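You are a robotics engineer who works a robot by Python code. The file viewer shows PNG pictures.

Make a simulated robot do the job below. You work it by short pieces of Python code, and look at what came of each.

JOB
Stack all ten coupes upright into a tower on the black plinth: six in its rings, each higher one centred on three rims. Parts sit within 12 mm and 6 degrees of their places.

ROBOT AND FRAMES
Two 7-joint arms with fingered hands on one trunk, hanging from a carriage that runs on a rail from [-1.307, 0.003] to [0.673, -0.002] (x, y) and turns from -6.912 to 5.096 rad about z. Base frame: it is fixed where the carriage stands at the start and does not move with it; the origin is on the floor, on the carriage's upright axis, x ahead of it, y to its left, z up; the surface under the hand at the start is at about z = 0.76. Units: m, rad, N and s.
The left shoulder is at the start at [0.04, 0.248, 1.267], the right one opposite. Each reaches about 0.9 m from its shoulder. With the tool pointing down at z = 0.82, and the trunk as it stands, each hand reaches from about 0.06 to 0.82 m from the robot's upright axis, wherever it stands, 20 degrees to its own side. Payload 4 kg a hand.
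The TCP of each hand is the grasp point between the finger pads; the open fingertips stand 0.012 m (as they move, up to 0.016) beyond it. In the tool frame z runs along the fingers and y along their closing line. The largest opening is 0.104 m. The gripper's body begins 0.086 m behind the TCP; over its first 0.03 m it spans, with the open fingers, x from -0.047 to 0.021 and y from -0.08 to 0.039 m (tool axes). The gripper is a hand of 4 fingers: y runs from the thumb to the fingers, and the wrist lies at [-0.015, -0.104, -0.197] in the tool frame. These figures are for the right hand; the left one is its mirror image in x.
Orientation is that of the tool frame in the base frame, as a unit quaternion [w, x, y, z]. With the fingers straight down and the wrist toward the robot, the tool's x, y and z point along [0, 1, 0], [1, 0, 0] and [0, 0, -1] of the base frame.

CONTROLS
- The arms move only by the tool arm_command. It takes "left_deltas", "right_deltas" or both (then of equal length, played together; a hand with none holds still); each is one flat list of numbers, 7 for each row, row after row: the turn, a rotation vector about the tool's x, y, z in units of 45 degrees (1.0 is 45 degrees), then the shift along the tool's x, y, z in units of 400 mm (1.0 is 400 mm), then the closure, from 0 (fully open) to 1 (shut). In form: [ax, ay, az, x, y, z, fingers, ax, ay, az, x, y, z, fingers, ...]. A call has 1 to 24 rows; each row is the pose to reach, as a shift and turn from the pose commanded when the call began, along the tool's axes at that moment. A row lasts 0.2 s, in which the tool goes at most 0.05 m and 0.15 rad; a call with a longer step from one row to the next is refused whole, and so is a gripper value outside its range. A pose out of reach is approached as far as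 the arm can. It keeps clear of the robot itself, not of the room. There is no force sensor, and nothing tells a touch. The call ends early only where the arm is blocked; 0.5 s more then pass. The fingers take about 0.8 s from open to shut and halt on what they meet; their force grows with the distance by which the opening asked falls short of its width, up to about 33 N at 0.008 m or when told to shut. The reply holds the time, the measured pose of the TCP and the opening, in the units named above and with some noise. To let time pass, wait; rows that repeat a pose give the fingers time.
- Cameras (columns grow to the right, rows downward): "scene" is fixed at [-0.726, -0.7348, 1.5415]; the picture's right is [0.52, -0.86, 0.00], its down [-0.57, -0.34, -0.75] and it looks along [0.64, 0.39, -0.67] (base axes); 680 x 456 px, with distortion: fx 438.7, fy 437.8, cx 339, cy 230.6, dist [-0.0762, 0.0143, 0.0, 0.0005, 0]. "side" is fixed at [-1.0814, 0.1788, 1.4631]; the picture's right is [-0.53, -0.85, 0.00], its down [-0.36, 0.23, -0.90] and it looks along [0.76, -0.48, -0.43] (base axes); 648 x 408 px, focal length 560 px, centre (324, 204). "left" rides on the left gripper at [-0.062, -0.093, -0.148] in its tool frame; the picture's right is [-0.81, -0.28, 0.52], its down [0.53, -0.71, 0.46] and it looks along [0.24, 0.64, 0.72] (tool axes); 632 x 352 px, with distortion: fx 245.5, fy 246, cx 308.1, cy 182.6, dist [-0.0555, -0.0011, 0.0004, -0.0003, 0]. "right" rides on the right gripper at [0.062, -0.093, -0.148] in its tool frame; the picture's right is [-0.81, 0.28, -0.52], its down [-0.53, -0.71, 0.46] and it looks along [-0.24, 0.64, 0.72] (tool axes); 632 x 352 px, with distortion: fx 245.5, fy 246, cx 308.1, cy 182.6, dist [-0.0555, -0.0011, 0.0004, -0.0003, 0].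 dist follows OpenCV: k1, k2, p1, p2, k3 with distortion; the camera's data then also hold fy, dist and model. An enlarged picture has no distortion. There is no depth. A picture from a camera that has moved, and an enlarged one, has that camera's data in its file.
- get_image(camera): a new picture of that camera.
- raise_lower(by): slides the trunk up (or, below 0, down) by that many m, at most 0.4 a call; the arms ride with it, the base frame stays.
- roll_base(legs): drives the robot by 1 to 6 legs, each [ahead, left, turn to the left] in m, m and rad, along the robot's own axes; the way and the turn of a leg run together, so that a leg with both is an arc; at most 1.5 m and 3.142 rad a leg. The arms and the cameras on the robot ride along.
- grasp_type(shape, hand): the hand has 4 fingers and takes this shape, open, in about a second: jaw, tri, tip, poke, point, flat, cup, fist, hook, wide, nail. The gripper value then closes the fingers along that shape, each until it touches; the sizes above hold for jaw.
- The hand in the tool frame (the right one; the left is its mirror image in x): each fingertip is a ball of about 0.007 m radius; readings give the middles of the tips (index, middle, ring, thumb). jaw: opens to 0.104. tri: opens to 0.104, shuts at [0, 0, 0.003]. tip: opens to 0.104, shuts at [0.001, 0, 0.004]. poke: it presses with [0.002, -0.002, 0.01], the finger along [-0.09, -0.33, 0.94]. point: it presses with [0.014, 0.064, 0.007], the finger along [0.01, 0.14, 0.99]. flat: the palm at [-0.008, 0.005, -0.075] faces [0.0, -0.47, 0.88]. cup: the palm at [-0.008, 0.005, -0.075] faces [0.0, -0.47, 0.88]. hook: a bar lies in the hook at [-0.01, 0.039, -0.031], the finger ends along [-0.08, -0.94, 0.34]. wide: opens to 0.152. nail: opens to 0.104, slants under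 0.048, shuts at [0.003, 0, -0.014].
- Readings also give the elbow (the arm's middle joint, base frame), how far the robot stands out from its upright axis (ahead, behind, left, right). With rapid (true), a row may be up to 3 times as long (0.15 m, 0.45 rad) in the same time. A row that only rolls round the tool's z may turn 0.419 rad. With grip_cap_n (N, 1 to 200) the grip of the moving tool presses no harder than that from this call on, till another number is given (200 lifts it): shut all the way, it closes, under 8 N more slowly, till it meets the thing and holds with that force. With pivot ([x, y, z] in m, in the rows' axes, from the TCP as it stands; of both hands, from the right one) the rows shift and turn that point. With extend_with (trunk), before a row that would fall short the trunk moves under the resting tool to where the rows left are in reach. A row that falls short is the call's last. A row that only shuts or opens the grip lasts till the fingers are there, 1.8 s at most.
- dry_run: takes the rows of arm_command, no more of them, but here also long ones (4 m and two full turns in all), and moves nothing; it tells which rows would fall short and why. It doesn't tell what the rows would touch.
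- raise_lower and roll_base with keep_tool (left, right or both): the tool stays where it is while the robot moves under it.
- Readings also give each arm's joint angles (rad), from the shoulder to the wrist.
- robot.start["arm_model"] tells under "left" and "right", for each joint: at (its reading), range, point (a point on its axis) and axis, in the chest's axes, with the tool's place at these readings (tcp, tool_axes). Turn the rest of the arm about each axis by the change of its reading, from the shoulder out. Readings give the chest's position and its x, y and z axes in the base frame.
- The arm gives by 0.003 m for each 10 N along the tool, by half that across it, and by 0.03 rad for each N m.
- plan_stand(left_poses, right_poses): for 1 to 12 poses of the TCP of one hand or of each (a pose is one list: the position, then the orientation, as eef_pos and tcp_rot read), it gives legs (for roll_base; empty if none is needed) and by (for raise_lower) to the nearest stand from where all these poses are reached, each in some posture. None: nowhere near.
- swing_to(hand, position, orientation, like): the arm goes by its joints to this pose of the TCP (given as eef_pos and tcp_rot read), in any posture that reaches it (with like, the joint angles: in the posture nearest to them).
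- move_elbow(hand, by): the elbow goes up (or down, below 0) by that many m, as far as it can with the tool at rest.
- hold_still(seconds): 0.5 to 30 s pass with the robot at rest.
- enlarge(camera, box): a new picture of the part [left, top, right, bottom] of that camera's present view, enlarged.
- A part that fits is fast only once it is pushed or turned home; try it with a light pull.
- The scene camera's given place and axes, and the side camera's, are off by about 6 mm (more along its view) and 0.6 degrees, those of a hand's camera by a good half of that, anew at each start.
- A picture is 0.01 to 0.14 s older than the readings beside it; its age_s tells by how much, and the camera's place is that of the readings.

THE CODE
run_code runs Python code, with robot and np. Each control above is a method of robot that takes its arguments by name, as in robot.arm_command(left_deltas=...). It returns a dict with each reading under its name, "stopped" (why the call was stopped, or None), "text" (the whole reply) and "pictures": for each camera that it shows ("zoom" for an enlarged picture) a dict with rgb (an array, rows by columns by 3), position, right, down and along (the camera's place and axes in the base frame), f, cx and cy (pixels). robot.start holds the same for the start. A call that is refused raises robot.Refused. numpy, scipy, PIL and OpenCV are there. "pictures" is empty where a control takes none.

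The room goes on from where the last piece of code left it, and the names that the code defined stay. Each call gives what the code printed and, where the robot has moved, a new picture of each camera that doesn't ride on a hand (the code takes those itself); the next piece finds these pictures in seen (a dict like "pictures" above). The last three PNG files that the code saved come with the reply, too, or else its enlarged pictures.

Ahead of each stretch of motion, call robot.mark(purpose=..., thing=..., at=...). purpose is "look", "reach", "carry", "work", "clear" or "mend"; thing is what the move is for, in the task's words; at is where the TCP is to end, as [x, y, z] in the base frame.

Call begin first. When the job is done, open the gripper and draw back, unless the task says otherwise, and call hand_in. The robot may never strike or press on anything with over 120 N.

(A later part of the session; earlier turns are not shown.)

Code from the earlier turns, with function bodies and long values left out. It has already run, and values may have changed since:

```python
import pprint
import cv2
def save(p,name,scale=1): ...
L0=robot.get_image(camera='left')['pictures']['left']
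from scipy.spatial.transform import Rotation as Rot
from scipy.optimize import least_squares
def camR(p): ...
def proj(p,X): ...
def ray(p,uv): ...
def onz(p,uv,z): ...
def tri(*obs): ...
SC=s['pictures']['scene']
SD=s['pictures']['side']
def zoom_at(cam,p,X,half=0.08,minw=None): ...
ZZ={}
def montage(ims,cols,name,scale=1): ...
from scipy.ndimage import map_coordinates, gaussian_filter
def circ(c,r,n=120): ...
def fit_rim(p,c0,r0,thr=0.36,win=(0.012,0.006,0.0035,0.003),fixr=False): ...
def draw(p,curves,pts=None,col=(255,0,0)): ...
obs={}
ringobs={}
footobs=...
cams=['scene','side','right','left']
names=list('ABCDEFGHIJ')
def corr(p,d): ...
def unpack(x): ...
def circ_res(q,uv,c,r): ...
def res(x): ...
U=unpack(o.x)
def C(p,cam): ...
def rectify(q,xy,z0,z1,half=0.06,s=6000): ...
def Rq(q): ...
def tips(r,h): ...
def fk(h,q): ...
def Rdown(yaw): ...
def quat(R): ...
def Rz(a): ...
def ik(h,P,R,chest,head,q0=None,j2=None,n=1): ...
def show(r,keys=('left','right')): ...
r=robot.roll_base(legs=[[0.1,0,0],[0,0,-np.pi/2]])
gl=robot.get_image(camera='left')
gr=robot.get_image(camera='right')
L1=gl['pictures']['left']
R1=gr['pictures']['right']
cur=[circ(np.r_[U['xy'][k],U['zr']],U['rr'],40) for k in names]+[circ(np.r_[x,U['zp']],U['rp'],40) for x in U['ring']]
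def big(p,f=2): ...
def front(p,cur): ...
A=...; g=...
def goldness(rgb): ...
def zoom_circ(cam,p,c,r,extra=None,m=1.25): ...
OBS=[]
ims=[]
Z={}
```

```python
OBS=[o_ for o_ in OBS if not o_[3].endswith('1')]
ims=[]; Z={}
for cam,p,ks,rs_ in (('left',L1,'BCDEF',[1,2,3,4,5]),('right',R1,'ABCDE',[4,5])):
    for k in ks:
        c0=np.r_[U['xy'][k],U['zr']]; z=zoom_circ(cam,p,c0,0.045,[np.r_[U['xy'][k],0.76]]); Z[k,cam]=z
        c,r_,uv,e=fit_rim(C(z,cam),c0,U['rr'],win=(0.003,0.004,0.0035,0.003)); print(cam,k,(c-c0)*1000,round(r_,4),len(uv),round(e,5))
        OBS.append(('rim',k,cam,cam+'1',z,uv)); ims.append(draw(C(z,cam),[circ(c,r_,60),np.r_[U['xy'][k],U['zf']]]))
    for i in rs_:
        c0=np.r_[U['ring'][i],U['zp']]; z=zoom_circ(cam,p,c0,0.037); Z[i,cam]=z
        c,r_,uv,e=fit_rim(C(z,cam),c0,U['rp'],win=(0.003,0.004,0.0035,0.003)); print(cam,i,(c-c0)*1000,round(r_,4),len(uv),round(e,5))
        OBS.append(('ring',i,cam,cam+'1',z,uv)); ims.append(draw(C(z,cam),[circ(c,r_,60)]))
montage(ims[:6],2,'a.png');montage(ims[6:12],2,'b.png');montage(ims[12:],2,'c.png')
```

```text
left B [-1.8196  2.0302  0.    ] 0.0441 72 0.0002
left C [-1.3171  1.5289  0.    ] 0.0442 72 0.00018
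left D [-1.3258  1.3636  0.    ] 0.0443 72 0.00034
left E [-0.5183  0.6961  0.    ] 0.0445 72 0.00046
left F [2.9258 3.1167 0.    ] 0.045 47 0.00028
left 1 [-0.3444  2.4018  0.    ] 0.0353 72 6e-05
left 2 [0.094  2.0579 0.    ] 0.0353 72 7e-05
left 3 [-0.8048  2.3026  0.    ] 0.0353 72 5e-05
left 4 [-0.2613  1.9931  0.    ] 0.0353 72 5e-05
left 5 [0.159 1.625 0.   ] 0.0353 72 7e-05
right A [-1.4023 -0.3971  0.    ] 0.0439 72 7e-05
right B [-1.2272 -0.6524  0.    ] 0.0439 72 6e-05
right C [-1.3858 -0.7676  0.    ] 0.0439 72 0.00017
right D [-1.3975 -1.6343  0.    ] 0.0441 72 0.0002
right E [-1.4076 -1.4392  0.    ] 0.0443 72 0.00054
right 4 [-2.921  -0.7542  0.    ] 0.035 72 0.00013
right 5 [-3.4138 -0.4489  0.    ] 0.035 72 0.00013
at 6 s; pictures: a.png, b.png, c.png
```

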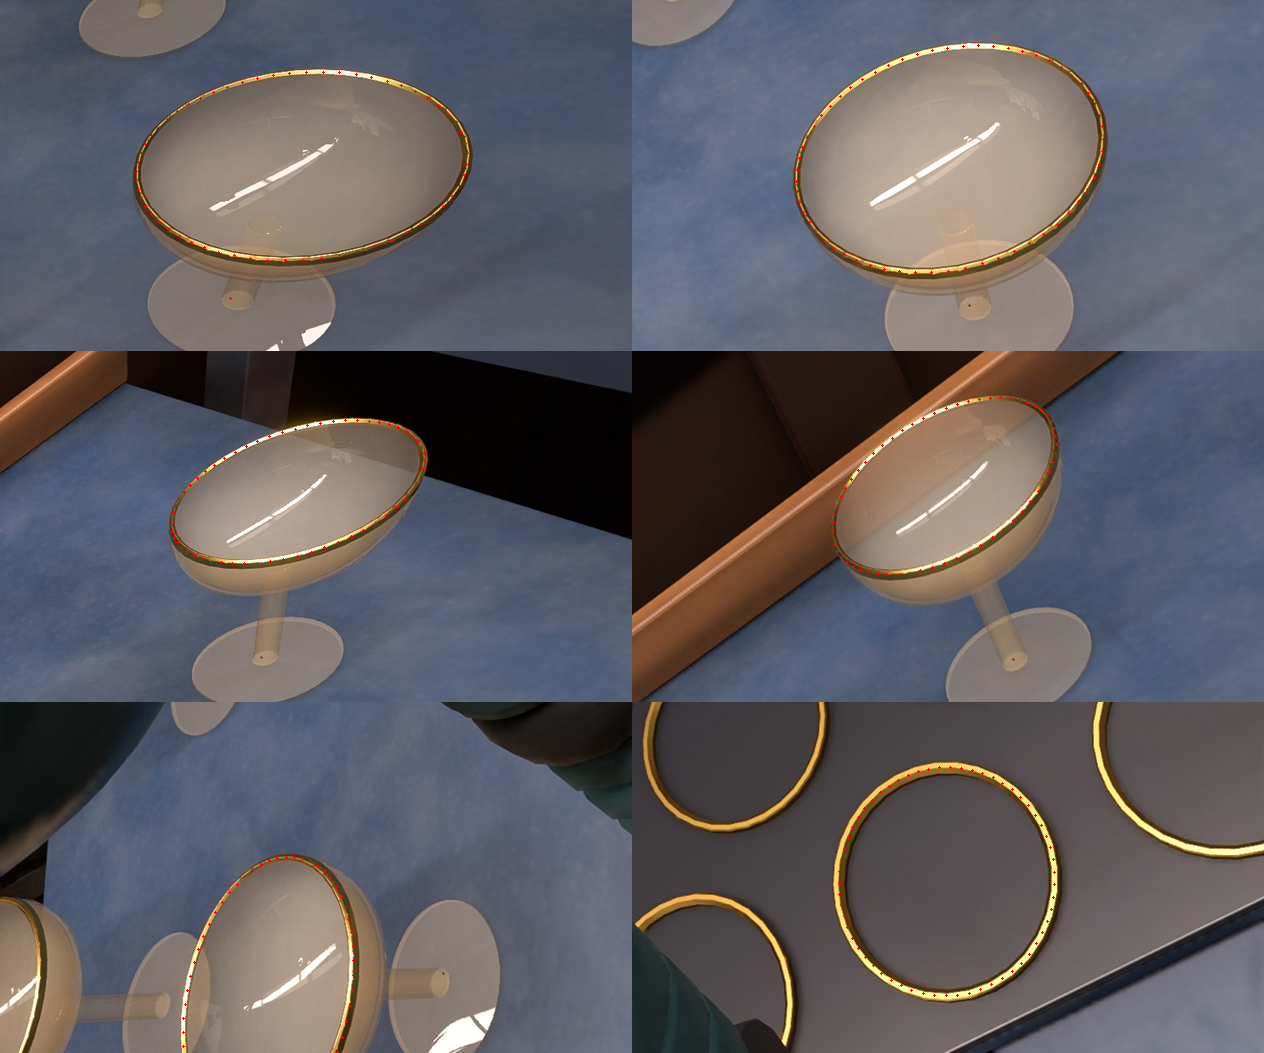

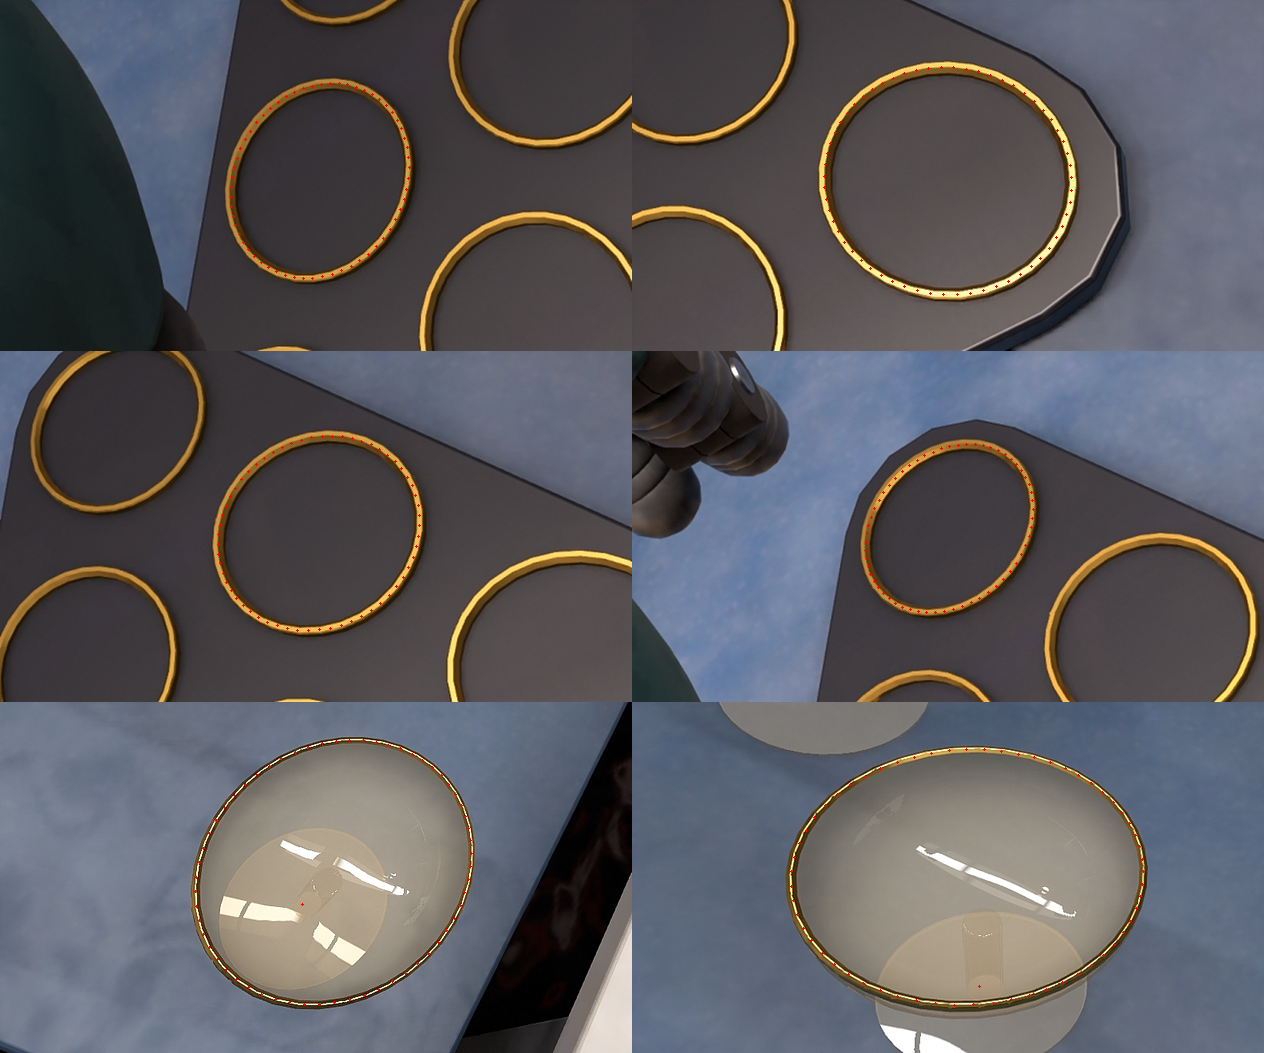

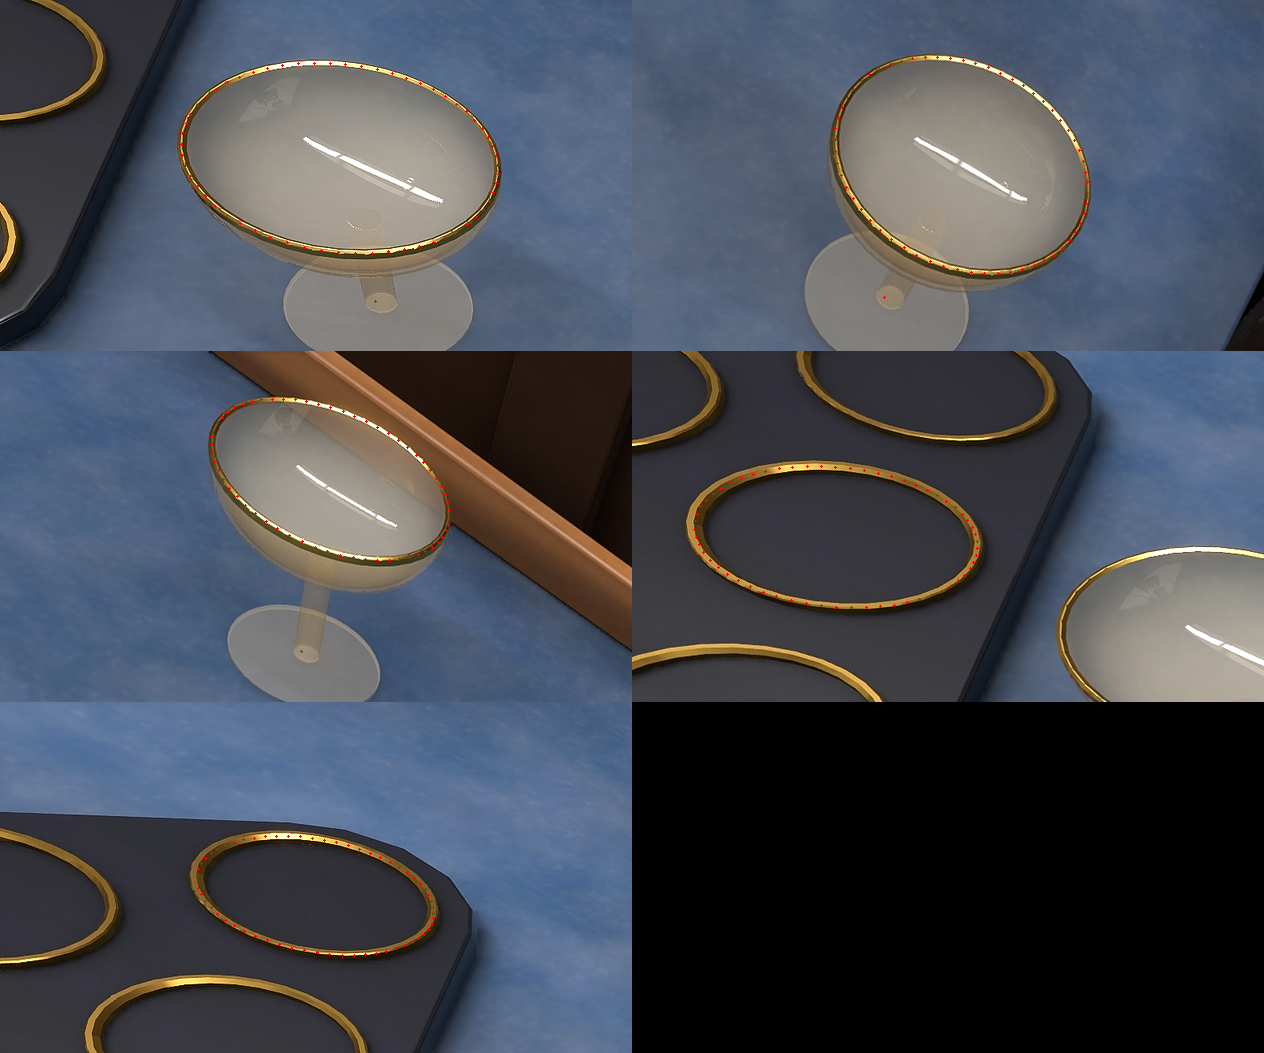

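```python
FOOT=[(k,cam,cam+'0',p,uv) for k,cam,p,uv in footobs]
for k,cam,uv in [('B','left',(237,300)),('C','left',(342,308)),('D','left',(265,306)),('E','left',(383,310)),('F','left',(438,281)),('C','right',(381,302)),('D','right',(259,297)),('E','right',(306,302))]:
    FOOT.append((k,cam,cam+'1',Z[k,cam],uv))
def BA(sp=0.0006,sr=0.001):
    global U
    views=sorted({o_[3] for o_ in OBS if o_[2] in('left','right')})
    def unp(x):
        u=unpack(x); u['view']={v:x[61+6*i:67+6*i] for i,v in enumerate(views)}; return u
    def res(x):
        u=unp(x); out=[]
        def D(cam,v): return u['cam'][cam]+u['view'].get(v,0)
        for kind,k,cam,v,p,uv in OBS:
            c,r_=(np.r_[u['xy'][k],u['zr']],u['rr']) if kind=='rim' else (np.r_[u['ring'][k],u['zp']],u['rp'])
            uv=uv[::3]
            out.append(circ_res(corr(p,D(cam,v)),uv,c,r_)/0.0003*np.sqrt(6/len(uv)))
        for k,cam,v,p,uv in FOOT:
            q=corr(p,D(cam,v)); X=np.r_[u['xy'][k],u['zf']]
            out.append((proj(q,X)[0]-uv)/q['f']*np.linalg.norm(X-q['position'])/0.0004)
        for c in cams:
            f=1 if c in('scene','side') else 0.55
            out.append(u['cam'][c]/(f*np.array([.004,.004,.007,.007,.007,.007])))
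        for v in views: out.append(u['view'][v]/np.array([sp]*3+[sr]*3))
        return np.concatenate(out)
    x0=np.r_[np.concatenate([U['cam'][c] for c in cams]),np.concatenate([U['xy'][k] for k in names]),U['ring'].ravel(),U['zr'],U['rr'],U['zf'],U['zp'],U['rp'],np.zeros(6*len(views))]
    o=least_squares(res,x0,loss='soft_l1',f_scale=2,x_scale=0.001,max_nfev=15)
    U=unp(o.x); sd_=unp(np.sqrt(np.diag(np.linalg.inv(o.jac.T@o.jac))))
    print('cost',o.cost,len(o.fun)); return sd_
sd_=BA(); pprint.pprint(U); print(sd_['cam'],sd_['ring'][0],sd_['zr'],sd_['xy']['I'])
```

```text
cost 188.44461614429378 1350
{'cam': {'left': array([-0.002 , -0.0038,  0.0001, -0.0011,  0.0064,  0.002 ]),
         'right': array([-0.0026,  0.0012,  0.0011,  0.0032, -0.0099,  0.0003]),
         'scene': array([-0.0042, -0.0006,  0.0051, -0.0018, -0.0027, -0.0017]),
         'side': array([ 0.0028, -0.0002,  0.0042, -0.0012,  0.0045,  0.001 ])},
 'ring': array([[ 0.1979, -0.3901],
       [ 0.1033, -0.3901],
       [ 0.1504, -0.4719],
       [ 0.0088, -0.3898],
       [ 0.0558, -0.4717],
       [ 0.1031, -0.5536]]),
 'rp': np.float64(0.03503849486118556),
 'rr': np.float64(0.0439396764883306),
 'view': {'left0': array([ 0.    , -0.0002, -0.0006, -0.0009,  0.0004,  0.0006]),
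          'left1': array([-0.0002,  0.    ,  0.0006,  0.0008, -0.    , -0.0005]),
          'right0': array([-0.0002, -0.0003,  0.    ,  0.0002,  0.0003, -0.    ]),
          'right1': array([ 0.    ,  0.0004, -0.    , -0.    , -0.0007,  0.    ])},
 'xy': {'A': array([-0.368 , -0.3254]),
        'B': array([-0.226 , -0.3969]),
        'C': array([-0.1059, -0.4704]),
        'D': array([-0.3237, -0.5666]),
        'E': array([-0.1034, -0.7089]),
        'F': array([ 0.3762, -0.3392]),
        'G': array([ 0.5519, -0.3864]),
        'H': array([ 0.5185, -0.5455]),
        'I': array([ 0.3342, -0.5507]),
        'J': array([ 0.3039, -0.7127])},
 'zf': np.float64(0.7677896764156265),
 'zp': np.float64(0.7820759346533414),
 'zr': np.float64(0.86734106125614)}
{'scene': array([0.0021, 0.002 , 0.0035, 0.0005, 0.0015, 0.0013]), 'side': array([0.0024, 0.0019, 0.0038, 0.0004, 0.0017, 0.0009]), 'right': array([0.0017, 0.0012, 0.0017, 0.0014, 0.0014, 0.0016]), 'left': array([0.0012, 0.0012, 0.0015, 0.0014, 0.0014, 0.0016])} [0.001  0.0013] 0.002187506493351496 [0.0014 0.0018]
at 6 s; pictures: none, as the robot has not moved
```

```python
chest=np.array([0.1005,-0.0016,1.3369]); head=-1.565
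TOP=U['zr']+0.0017   # top of a rim on the table
plan={}
for h,k,yaw in (('left','I',-100),('right','C',-75)):
    P=np.r_[U['xy'][k],0.925]
    q0=np.array(r[h+'_joint angles'])
    q,e,el=ik(h,P,Rdown(yaw),chest,head,np.array([0.45,0.9,-0.86,1.72,0.36,-1.01,0.86]),j2=0.95)
    plan[h]=(P,yaw,q); print(h,q.round(2),e,el)
    for t in np.linspace(0,1,9):
        p,R_,pts=fk(h,q0+(q-q0)*t); print('  ',(Rz(head)@p+chest).round(3),'tilt',np.degrees(np.arccos(-R_[2,2])).round(0),'elbow',(Rz(head)@pts[3]+chest).round(3))
CMD={}
def smooth_path(W,rad=0.05):
    W=[np.array(w,float) for w in W]; pts=[W[0]]
    for i in range(1,len(W)-1):
        a,b,c=W[i-1],W[i],W[i+1]; la,lc=np.linalg.norm(a-b),np.linalg.norm(c-b)
        rd_=rad[i-1] if hasattr(rad,'__len__') else rad
        ra=min(rd_,la*(0.85 if i==1 else 0.5)); rc=min(rd_,lc*(0.85 if i==len(W)-2 else 0.5))
        p0=b+(a-b)/la*ra; p2=b+(c-b)/lc*rc
        for t in np.linspace(0,1,15): pts.append((1-t)**2*p0+2*t*(1-t)*b+t*t*p2)
    pts.append(W[-1]); return np.array(pts)
def sample(W,yaw0,yaw1,rad=0.05,vmax=0.045,acc=0.013,yawspan=(0.1,0.9),dec=None):
    pts=smooth_path(W,rad); sl=np.r_[0,np.cumsum(np.linalg.norm(np.diff(pts,axis=0),axis=1))]; L=sl[-1]
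    dec=dec or acc
    for it in range(30):
        ss=np.linspace(0,L,2001); mid=(ss[1:]+ss[:-1])/2
        v=np.minimum(vmax,np.minimum(np.sqrt(2*acc*mid),np.sqrt(2*dec*(L-mid))))
        tt=np.r_[0,np.cumsum(np.diff(ss)/v)]; n=int(np.ceil(tt[-1]))
        si=np.interp(np.arange(1,n+1)*tt[-1]/n,tt,ss)
        u=np.clip((si/L-yawspan[0])/(yawspan[1]-yawspan[0]),0,1); u=0.5*u+0.5*u*u*(3-2*u)
        yw=yaw0+(yaw1-yaw0)*u
        if np.abs(np.diff(np.r_[yaw0,yw])).max()<8.2: break
        vmax*=0.93
    P=np.array([np.interp(si,sl,pts[:,j]) for j in range(3)]).T
    return P,yw
def rows_for(h,P,yw,g):
    P0,R0=CMD[h]; g=np.broadcast_to(g,len(P)); out=[]
    for p,y,gg in zip(P,yw,g):
        R=Rdown(y) if np.ndim(y)==0 else y
        out+=list(Rot.from_matrix(R0.T@R).as_rotvec()/(np.pi/4))+list(R0.T@(p-P0)/0.4)+[gg]
    return [float(v) for v in out]
LAST={}
def go(h,P,yw,g,**kw):
    global r
    assert len(P)<=24,len(P)
    r=robot.arm_command(**{h+'_deltas':rows_for(h,P,yw,g)},**kw)
    CMD[h]=(np.array(P[-1]),Rdown(yw[-1]) if np.ndim(yw[-1])==0 else yw[-1])
    err=np.array(r[h+'_eef_pos'])-CMD[h][0]; er=Rot.from_matrix(CMD[h][1].T@Rq(r[h+'_tcp_rot'])).as_rotvec()
    print(h,'t',r['time'],'stopped',r['stopped'],'pos',r[h+'_eef_pos'],'err mm',(err*1000).round(1),'rot',er.round(4),'w',r[h+'_gripper_width'],'elbow',r[h+'_elbow'],'q',r[h+'_joint angles'],'chest z',r['chest position'][2])
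    if r['stopped']: print(r['text']); raise RuntimeError('stopped')
    return r
def yaw_of(h): R=CMD[h][1]; return np.degrees(np.arctan2(R[1,1],R[0,1]))
```

```text
left [ 0.7   0.94 -1.09  1.82  0.6  -0.94  0.79] 6.041196012358304e-06 [ 0.595  -0.1878  1.1822]
   [ 0.065 -0.317  1.071] tilt 0.0 elbow [ 0.28  -0.065  1.019]
   [ 0.058 -0.341  1.039] tilt 5.0 elbow [ 0.323 -0.092  1.016]
   [ 0.063 -0.365  1.004] tilt 7.0 elbow [ 0.366 -0.118  1.021]
   [ 0.08  -0.39   0.968] tilt 8.0 elbow [ 0.409 -0.143  1.033]
   [ 0.111 -0.418  0.937] tilt 8.0 elbow [ 0.452 -0.164  1.053]
   [ 0.154 -0.449  0.915] tilt 8.0 elbow [ 0.492 -0.18   1.079]
   [ 0.207 -0.482  0.904] tilt 6.0 elbow [ 0.53  -0.189  1.11 ]
   [ 0.268 -0.516  0.907] tilt 4.0 elbow [ 0.564 -0.192  1.145]
code14:11: RuntimeWarning: invalid value encountered in arccos
  p,R_,pts=fk(h,q0+(q-q0)*t); print('  ',(Rz(head)@p+chest).round(3),'tilt',np.degrees(np.arccos(-R_[2,2])).round(0),'elbow',(Rz(head)@pts[3]+chest).round(3))
   [ 0.334 -0.551  0.925] tilt nan elbow [ 0.595 -0.188  1.182]
right [ 0.31  0.96 -0.78  2.09  0.47 -1.04  0.72] 1.7706414081111305e-05 [-0.3996 -0.1278  1.1484]
   [-0.417 -0.34   1.136] tilt 0.0 elbow [-0.353 -0.003  1.587]
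   [-0.403 -0.374  1.099] tilt 4.0 elbow [-0.398 -0.013  1.543]
   [-0.382 -0.404  1.064] tilt 8.0 elbow [-0.434 -0.024  1.491]
   [-0.353 -0.43   1.03 ] tilt 10.0 elbow [-0.459 -0.039  1.434]
   [-0.318 -0.451  0.999] tilt 10.0 elbow [-0.471 -0.055  1.374]
   [-0.275 -0.465  0.971] tilt 9.0 elbow [-0.471 -0.073  1.313]
   [-0.225 -0.474  0.949] tilt 7.0 elbow [-0.459 -0.091  1.254]
   [-0.168 -0.476  0.933] tilt 4.0 elbow [-0.435 -0.11   1.198]
   [-0.106 -0.47   0.925] tilt nan elbow [-0.4   -0.128  1.148]
at 6 s; pictures: none, as the robot has not moved
```

```python
h='left'; P=np.r_[U['xy']['I'],0.94]; yaw=-100
q,e,el=ik(h,P,Rdown(yaw),chest,head,plan[h][2],j2=0.95)
robot.mark(purpose='reach',thing='coupe',at=[float(P[0]),float(P[1]),0.865])
r=robot.grasp_type(shape='tri',hand='left'); print(r['left_fingertips'],r['left_gripper_width'])
r=robot.swing_to(hand=h,position=[float(v) for v in P],orientation=quat(Rdown(yaw)),like=[float(v) for v in q])
CMD[h]=(P,Rdown(yaw)); show(r); print(r['left_fingertips'])
L2=robot.get_image(camera='left')['pictures']['left']
cur=[circ(np.r_[U['xy'][k],U['zr']],U['rr'],40) for k in names]+[circ(np.r_[x,U['zp']],U['rp'],40) for x in U['ring']]
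save(draw(big(C(L2,'left')),front(L2,cur)+[tips(r,'left')]),'l.png')
```

```text
[[-0.0088, 0.058, 0.0027], [0.0086, 0.0588, 0.0032], [0.0251, -0.0061, -0.0538], [-0.0006, -0.0599, 0.0016]] 0.1023
t 10.0 stopped None
left [0.3358, -0.5502, 0.9406] [0.0, 0.996, -0.088, -0.002] w 0.1023 q [0.698, 0.941, -1.052, 1.841, 0.623, -0.97, 0.764] elbow [0.5971, -0.1847, 1.1849]
right [-0.4174, -0.3382, 1.1362] [-0.001, 1.0, 0.003, 0.0] w 0.1041 q [0.229, 2.536, -0.958, 2.26, 0.194, 0.164, 1.873] elbow [-0.3523, -0.0037, 1.5897]
chest [0.1005, -0.0017, 1.3373]
[[-0.0088, 0.058, 0.0027], [0.0086, 0.0588, 0.0032], [0.0249, -0.006, -0.0556], [-0.0006, -0.0599, 0.0016]]
at 10 s; pictures: scene, side, l.png
```

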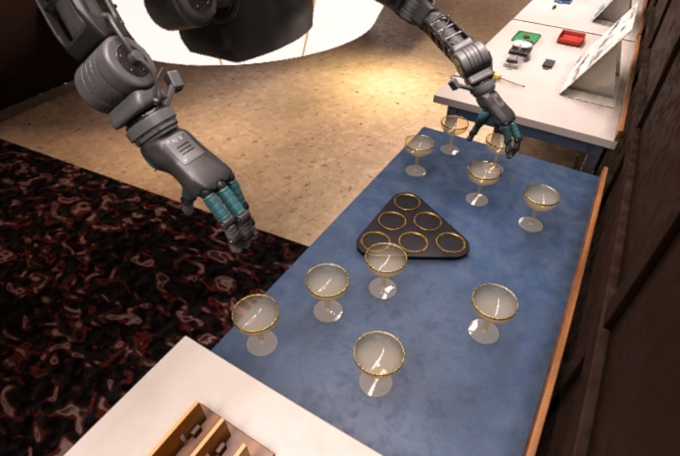

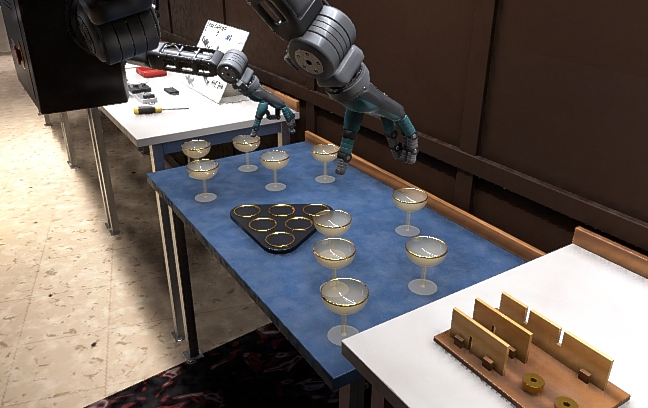

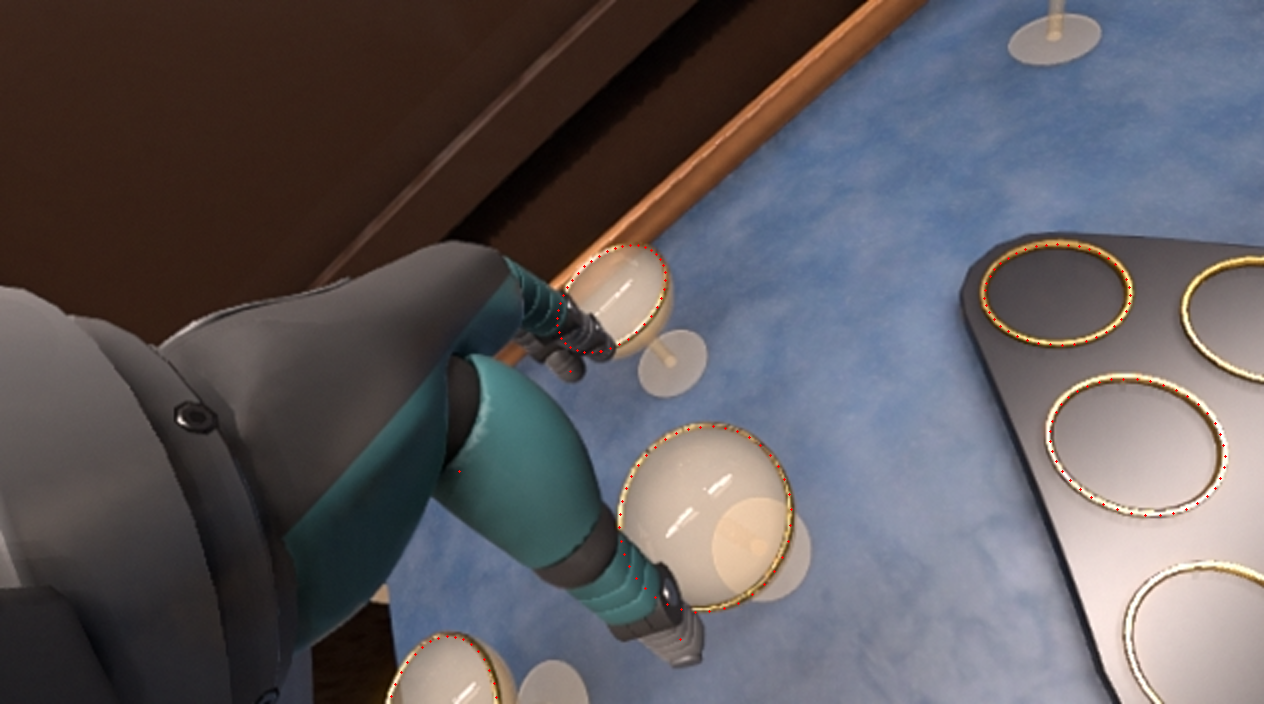

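```python
def meas(cam,p,kind,key,c0=None,add=None,win=(0.003,0.004,0.0035,0.003),fixr=False):
    rr=U['rr'] if kind=='rim' else U['rp']
    if c0 is None: c0=np.r_[U['xy'][key],U['zr']] if kind=='rim' else np.r_[U['ring'][key],U['zp']]
    z=zoom_circ(cam,p,c0,rr+0.002)
    c,r_,uv,e=fit_rim(C(z,cam),c0,rr,win=win,fixr=fixr); print(cam,kind,key,'off mm',((c-c0)*1000).round(1),'r',round(r_,4),len(uv),round(e,5))
    if add: OBS.append((kind,key,cam,add,z,uv))
    return c,draw(C(z,cam),[circ(c,r_,60)])
ims=[meas('left',L2,'rim','I',add='left2')[1],meas('left',L2,'ring',5,add='left2')[1],meas('left',L2,'ring',2,add='left2')[1]]
def balls(q,T,rad=0.007):
    im=np.ascontiguousarray(q['rgb'].copy())
    for X in T:
        d=X-q['position']; d/=np.linalg.norm(d); a=np.cross(d,[0,0,1.]); a/=np.linalg.norm(a); b=np.cross(d,a)
        for t in np.linspace(0,6.28,24):
            u,v=proj(q,X+rad*(np.cos(t)*a+np.sin(t)*b))[0]; cv2.circle(im,(int(round(u)),int(round(v))),1,(255,0,0),-1)
    return im
tp=tips(r,'left')
for X in (tp[0],tp[3]):
    z=zoom_circ('left',L2,X,0.015); ims.append(balls(C(z,'left'),tp))
for cam,p in (('scene',SC),('side',SD)):
    z=zoom_at(cam,p,np.array(r['left_eef_pos']),0.06); ims.append(balls(C(z,cam),tp))
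tp=tips(r,'right')
for cam,p in (('scene',SC),('side',SD)):
    z=zoom_at(cam,p,np.array(r['right_eef_pos']),0.06); ims.append(balls(C(z,cam),tp))
montage(ims[:5],2,'a.png');montage(ims[5:],2,'b.png')
print('cam in tool (reading)',(L2['position']-r['left_eef_pos'])@Rq(r['left_tcp_rot']),'(cmd)',(L2['position']-CMD['left'][0])@CMD['left'][1])
print(camR(L2)@CMD['left'][1]); print(camR(L1)@Rdown(-90+0.32)); print(camR(L0)@Rdown(0))
```

```text
left rim I off mm [-0.6 -0.5  0. ] r 0.0436 58 0.00034
left ring 5 off mm [-0.1 -0.2  0. ] r 0.0349 72 0.0001
left ring 2 off mm [ 0.3 -0.6  0. ] r 0.0349 72 9e-05
cam in tool (reading) [-0.063  -0.0921 -0.1472] (cmd) [-0.0608 -0.093  -0.148 ]
[[-0.8115 -0.2769  0.5147]
 [ 0.5328 -0.7125  0.4567]
 [ 0.2403  0.6448  0.7256]]
[[-0.8097 -0.2747  0.5186]
 [ 0.5332 -0.7138  0.4541]
 [ 0.2454  0.6443  0.7245]]
[[-0.8097 -0.2759  0.518 ]
 [ 0.534  -0.7126  0.4551]
 [ 0.2435  0.645   0.7244]]
at 10 s; pictures: a.png, b.png
```

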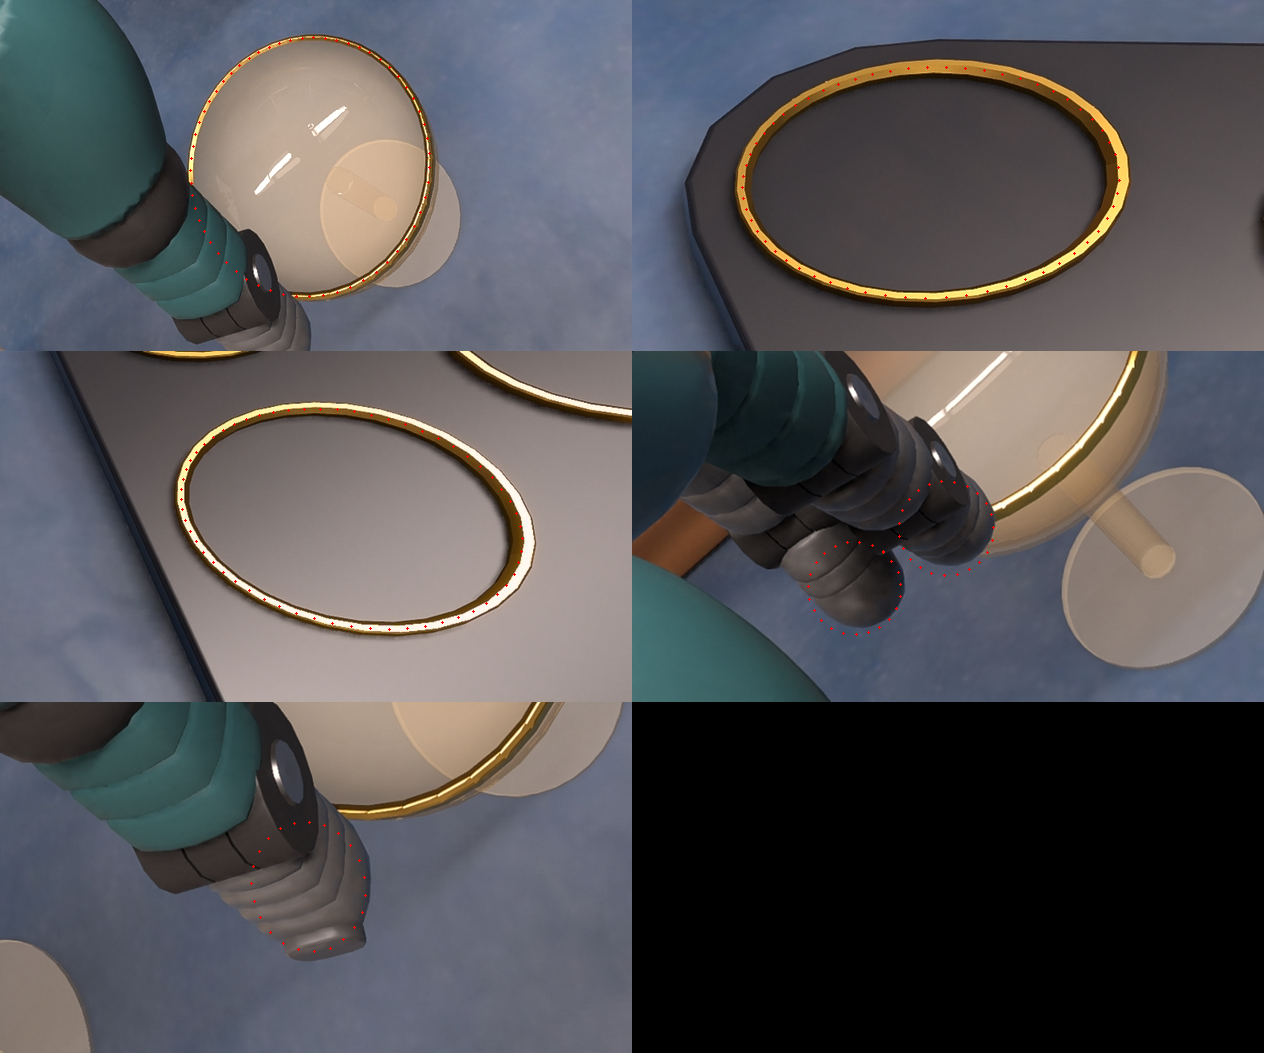

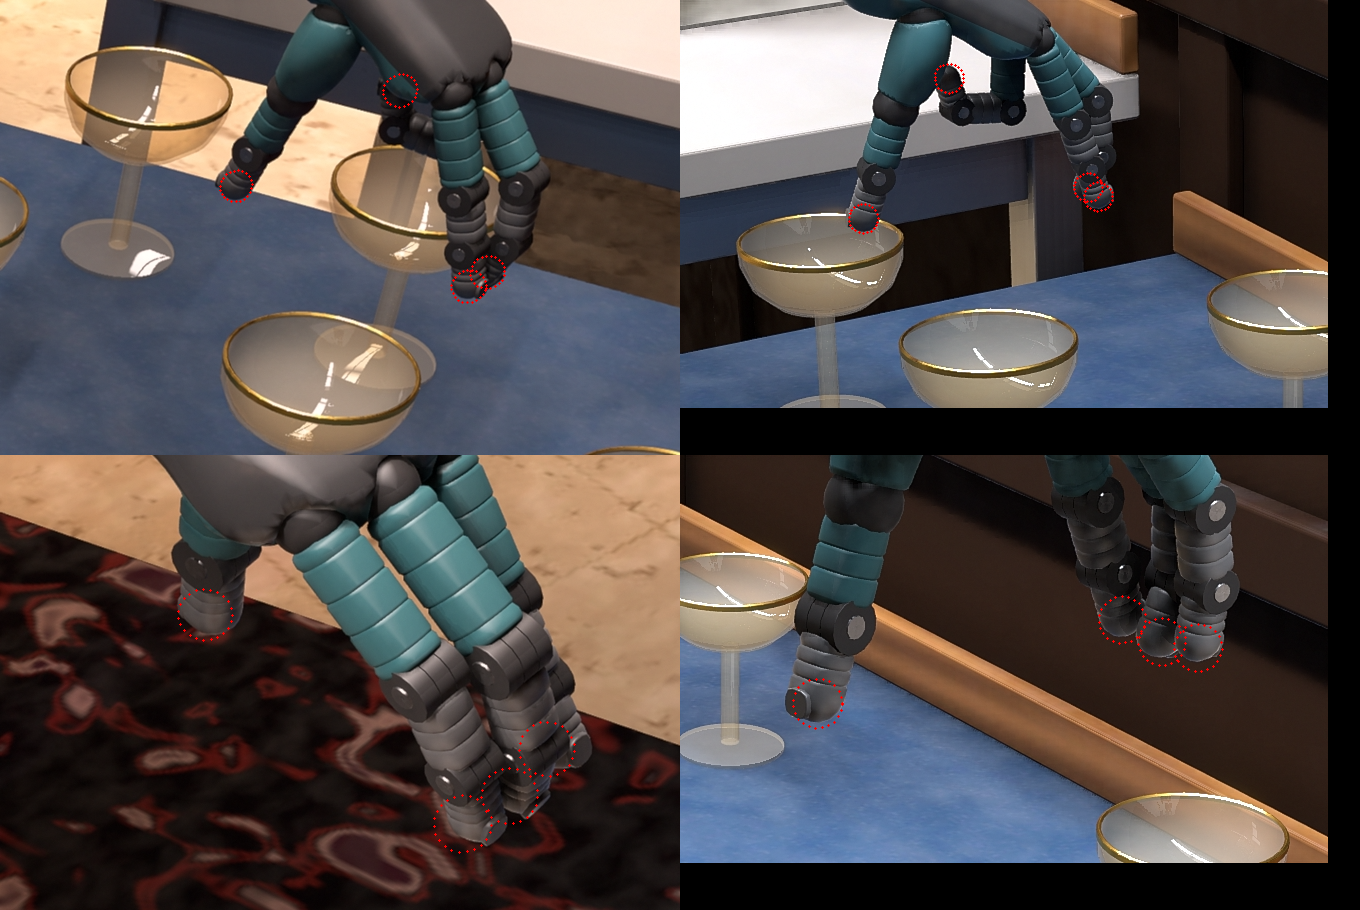

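```python
ZG=0.863
def grasp(h,xy,yaw=None,cap=7.5):
    y0=yaw_of(h); yaw=y0 if yaw is None else yaw
    G=np.r_[xy,ZG]-0.001*Rdown(yaw)[:,1]
    robot.mark(purpose='reach',thing='coupe',at=[float(v) for v in G])
    P0=CMD[h][0]
    W=[P0,G] if np.linalg.norm((P0-G)[:2])<0.0005 else [P0,np.r_[G[:2],max(ZG+0.025,P0[2]-0.03)],G]
    P,yw=sample(W,y0,yaw,rad=0.015,acc=0.012,dec=0.008,yawspan=(0,0.5))
    P=np.vstack([P,P[-1],P[-1]]); yw=np.r_[yw,yaw,yaw]; g=np.r_[np.zeros(len(P)-1),1]
    go(h,P,yw,g,grip_cap_n=cap); print(r[h+'_fingertips'])
grasp('left',U['xy']['I']+[-0.0005,-0.0004])
L3=robot.get_image(camera='left')['pictures']['left']
ims=[]
c0=np.r_[U['xy']['I'],U['zr']]
ims.append(meas('left',L3,'rim','I')[1])
for cam,p in (('scene',SC),('side',SD)):
    z=zoom_at(cam,p,c0-[0,0,0.03],0.085); ims.append(draw(C(z,cam),[circ(c0,U['rr'],40),np.r_[c0[:2],U['zf']]]))
montage(ims,2,'a.png')
```

```text
left t 12.5 stopped None pos [0.3331, -0.5498, 0.863] err mm [-0.8  0.3  0. ] rot [-0.0003 -0.004   0.0017] w 0.082 elbow [0.5778, -0.1838, 1.1564] q [0.627, 0.862, -1.108, 1.686, 0.508, -0.831, 0.794] chest z 1.3364
[[-0.0094, 0.0482, 0.0047], [0.0086, 0.0484, 0.0044], [0.0249, -0.006, -0.0556], [0.0002, -0.0513, 0.0029]]
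left rim I off mm [1.4 1.7 0. ] r 0.0445 38 0.00045
at 12 s; pictures: scene, side, a.png
```

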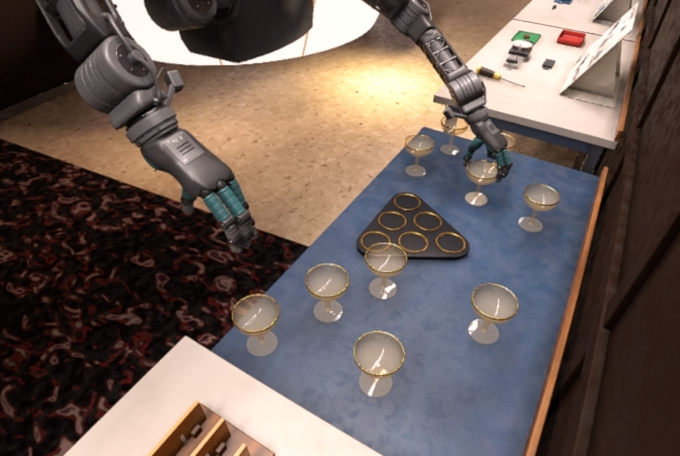

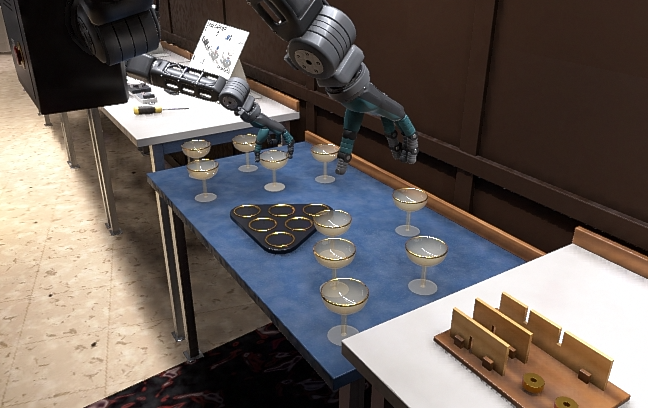

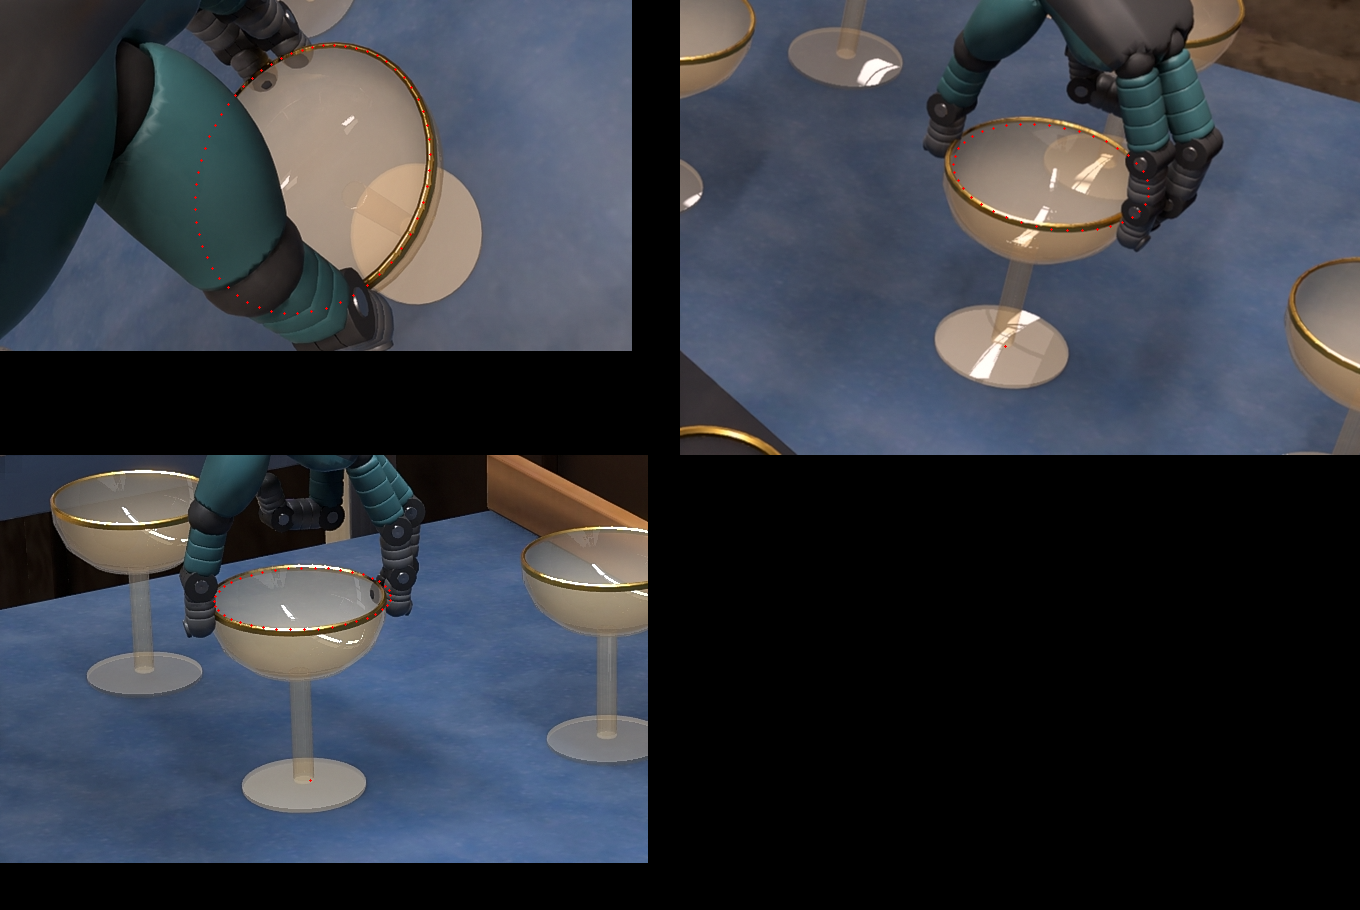

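```python
def frame(tx,ty):
    n=np.array([tx,ty,1.]); n/=np.linalg.norm(n); a=np.cross([0,1.,0],n); a/=np.linalg.norm(a); return a,np.cross(n,a),n
def circ3(c,r,tx,ty,n=72):
    a,b,_=frame(tx,ty); t=np.linspace(0,2*np.pi,n,endpoint=False)[:,None]; return c+r*(np.cos(t)*a+np.sin(t)*b)
def cres3(q,uv,c,r,nrm):
    d=ray(q,uv); t=((c-q['position'])@nrm)/(d@nrm); P=q['position']+d*t[:,None]
    e=P-c; n=np.linalg.norm(e,axis=1,keepdims=True); Q=c+e/n*r
    m=np.cross(Q-q['position'],np.cross(nrm,e/n)); m/=np.linalg.norm(m,axis=1,keepdims=True)
    return ((P-Q)*m).sum(1)
def normals_search(q,X,w_m):
    uv=proj(q,X); t=np.roll(uv,-1,0)-np.roll(uv,1,0); n=np.c_[t[:,1],-t[:,0]]; n/=np.linalg.norm(n,axis=1,keepdims=True)
    if ((uv-uv.mean(0))*n).sum()<0: n=-n
    pxm=q['f']/((X.mean(0)-q['position'])@q['along']); w=w_m*pxm
    s_=np.arange(-w,w+.01,0.5); S=uv[:,None,:]+s_[None,:,None]*n[:,None,:]
    H,W=q['rgb'].shape[:2]; ok=(S[...,0].min(1)>2)&(S[...,0].max(1)<W-3)&(S[...,1].min(1)>2)&(S[...,1].max(1)<H-3)
    return uv,n,s_,S,ok,pxm
def rim_pts(q,X,w_m,thr=0.36):
    uv,n,s_,S,ok,pxm=normals_search(q,X,w_m); g=goldness(q['rgb']); br=q['rgb'].max(2).astype(float)
    G=map_coordinates(g,[S[...,1],S[...,0]],order=1)>thr; B=map_coordinates(br,[S[...,1],S[...,0]],order=1); out=[]
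    for i in np.nonzero(ok)[0]:
        j=np.nonzero(G[i])[0]
        if len(j)<3 or j[0]==0 or j[-1]==len(s_)-1 or B[i,j].max()<70: continue
        wd=(s_[j[-1]]-s_[j[0]])/pxm
        if 0.0013<wd<0.0055: out.append(uv[i]+n[i]*(s_[j[-1]]+s_[j[0]])/2)
    return np.array(out).reshape(-1,2)
def foot_pts(q,X,w_m,thr=1.5):
    uv,n,s_,S,ok,pxm=normals_search(q,X,w_m); f=gaussian_filter(q['rgb'][...,:2].astype(float).mean(2),1.0)
    V=map_coordinates(f,[S[...,1],S[...,0]],order=1); Dv=-np.gradient(V,axis=1)*2; out=[]
    gd=map_coordinates((goldness(q['rgb'])>0.45).astype(float),[S[...,1],S[...,0]],order=1).max(1)
    for i in np.nonzero(ok&(gd<0.5))[0]:
        j=Dv[i].argmax()
        if Dv[i,j]>thr and 0<j<len(s_)-1: out.append(uv[i]+n[i]*s_[j])
    return np.array(out).reshape(-1,2)
DF=0.1013; RF=0.0316
def fit_coupe(qs,c0,t0=(0,0),wins=(0.005,0.0035,0.003),free=False,zprior=0.003,use_foot=None):
    x=np.r_[c0,t0,DF,RF]; use_foot=use_foot or [True]*len(qs)
    for w in wins:
        D=[]
        for q,uf in zip(qs,use_foot):
            nrm=frame(x[3],x[4])[2]
            D.append((q,rim_pts(q,circ3(x[:3],U['rr'],x[3],x[4],120),w+0.001),foot_pts(q,circ3(x[:3]-x[5]*nrm,x[6],x[3],x[4],90),w-0.001) if uf else np.zeros((0,2))))
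        def f(x):
            nrm=frame(x[3],x[4])[2]; out=[]
            for q,a,b in D:
                if len(a): out.append(cres3(q,a,x[:3],U['rr'],nrm)/0.0003)
                if len(b): out.append(cres3(q,b,x[:3]-x[5]*nrm,x[6],nrm)/0.0003)
            out.append([(x[2]-c0[2])/zprior*3,x[3]/(1e-5 if free else 0.05)*3,x[4]/(1e-5 if free else 0.05)*3,(x[5]-DF)/(1 if free else 1e-6),(x[6]-RF)/(1 if free else 1e-6)])
            return np.concatenate(out)
        o=least_squares(f,x,loss='cauchy',f_scale=1.5,x_scale=[.001]*3+[.01]*2+[.001]*2); x=o.x
    nrm=frame(x[3],x[4])[2]
    ims=[]
    for q,a,b in D:
        im=draw(q,[circ3(x[:3],U['rr'],x[3],x[4],48),circ3(x[:3]-x[5]*nrm,x[6],x[3],x[4],40)])
        for u,v in np.vstack([a,b]): im[int(round(v)),int(round(u))]=(0,255,0)
        ims.append(im)
    return dict(rim=x[:3],foot=x[:3]-x[5]*nrm,tilt=np.degrees(x[3:5]),DF=x[5],RF=x[6],n=[(len(a),len(b)) for q,a,b in D],med=np.median(np.abs(o.fun))*0.3),ims
allims=[]
for k,cs in (('C',[Z['C','left'],Z['C','right'],ZZ['C','scene']]),('D',[Z['D','left'],Z['D','right'],ZZ['D','scene'],ZZ['D','side']]),('E',[Z['E','left'],Z['E','right'],ZZ['E','scene'],ZZ['E','side']])):
    qs=[C(p,c) for p,c in zip(cs,['left','right','scene','side'])]
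    o_,ims=fit_coupe(qs,np.r_[U['xy'][k],U['zr']],free=True); print(k,o_)
montage(ims,2,'a.png')
def coupe_views(cams_,c0,handpic=None):
    qs=[]
    for cam in cams_:
        p={'scene':SC,'side':SD}.get(cam) or robot.get_image(camera=cam)['pictures'][cam]
        qs.append(C(zoom_circ(cam,p,c0,0.047,circ(c0-[0,0,0.104],0.034,12),m=1.12),cam))
    return qs
qs=coupe_views(['left','scene','side'],c0)
o_,ims=fit_coupe(qs,c0); print(o_); montage(ims,2,'b.png')
print(fit_coupe(qs[:1],c0)[0]); print(fit_coupe(qs[1:],c0)[0]); print(c0)
```

```text
C {'rim': array([-0.1061, -0.4703,  0.8673]), 'foot': array([-0.1061, -0.4703,  0.7659]), 'tilt': array([-0., -0.]), 'DF': np.float64(0.10147662267842543), 'RF': np.float64(0.03180696226210138), 'n': [(112, 54), (117, 48), (102, 82)], 'med': np.float64(0.2823124374913578)}
D {'rim': array([-0.3236, -0.5665,  0.8672]), 'foot': array([-0.3236, -0.5665,  0.7658]), 'tilt': array([-0.,  0.]), 'DF': np.float64(0.10140718704066819), 'RF': np.float64(0.03180043012471593), 'n': [(99, 73), (102, 52), (90, 76), (85, 90)], 'med': np.float64(0.28536969842032284)}
E {'rim': array([-0.1034, -0.7089,  0.8672]), 'foot': array([-0.1034, -0.7089,  0.7656]), 'tilt': array([-0.,  0.]), 'DF': np.float64(0.10157297650033352), 'RF': np.float64(0.03178864729868039), 'n': [(104, 63), (104, 69), (108, 87), (82, 90)], 'med': np.float64(0.28453168150630753)}
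{'rim': array([ 0.3346, -0.5475,  0.8679]), 'foot': array([ 0.336 , -0.5485,  0.7666]), 'tilt': array([-0.7908,  0.5553]), 'DF': np.float64(0.10130002030198433), 'RF': np.float64(0.03160012556511586), 'n': [(51, 84), (75, 81), (57, 72)], 'med': np.float64(0.3892917314943574)}
{'rim': array([ 0.3351, -0.5482,  0.8685]), 'foot': array([ 0.3355, -0.5487,  0.7672]), 'tilt': array([-0.2172,  0.3125]), 'DF': np.float64(0.10129999788624257), 'RF': np.float64(0.03160002093269381), 'n': [(54, 85)], 'med': np.float64(0.07942479067516138)}
{'rim': array([ 0.335 , -0.5473,  0.8676]), 'foot': array([ 0.3367, -0.5482,  0.7664]), 'tilt': array([-0.9661,  0.4849]), 'DF': np.float64(0.1013000459938805), 'RF': np.float64(0.031600116749053025), 'n': [(76, 80), (59, 64)], 'med': np.float64(0.234483523241925)}
[ 0.3342 -0.5507  0.8673]
at 12 s; pictures: a.png, b.png
```

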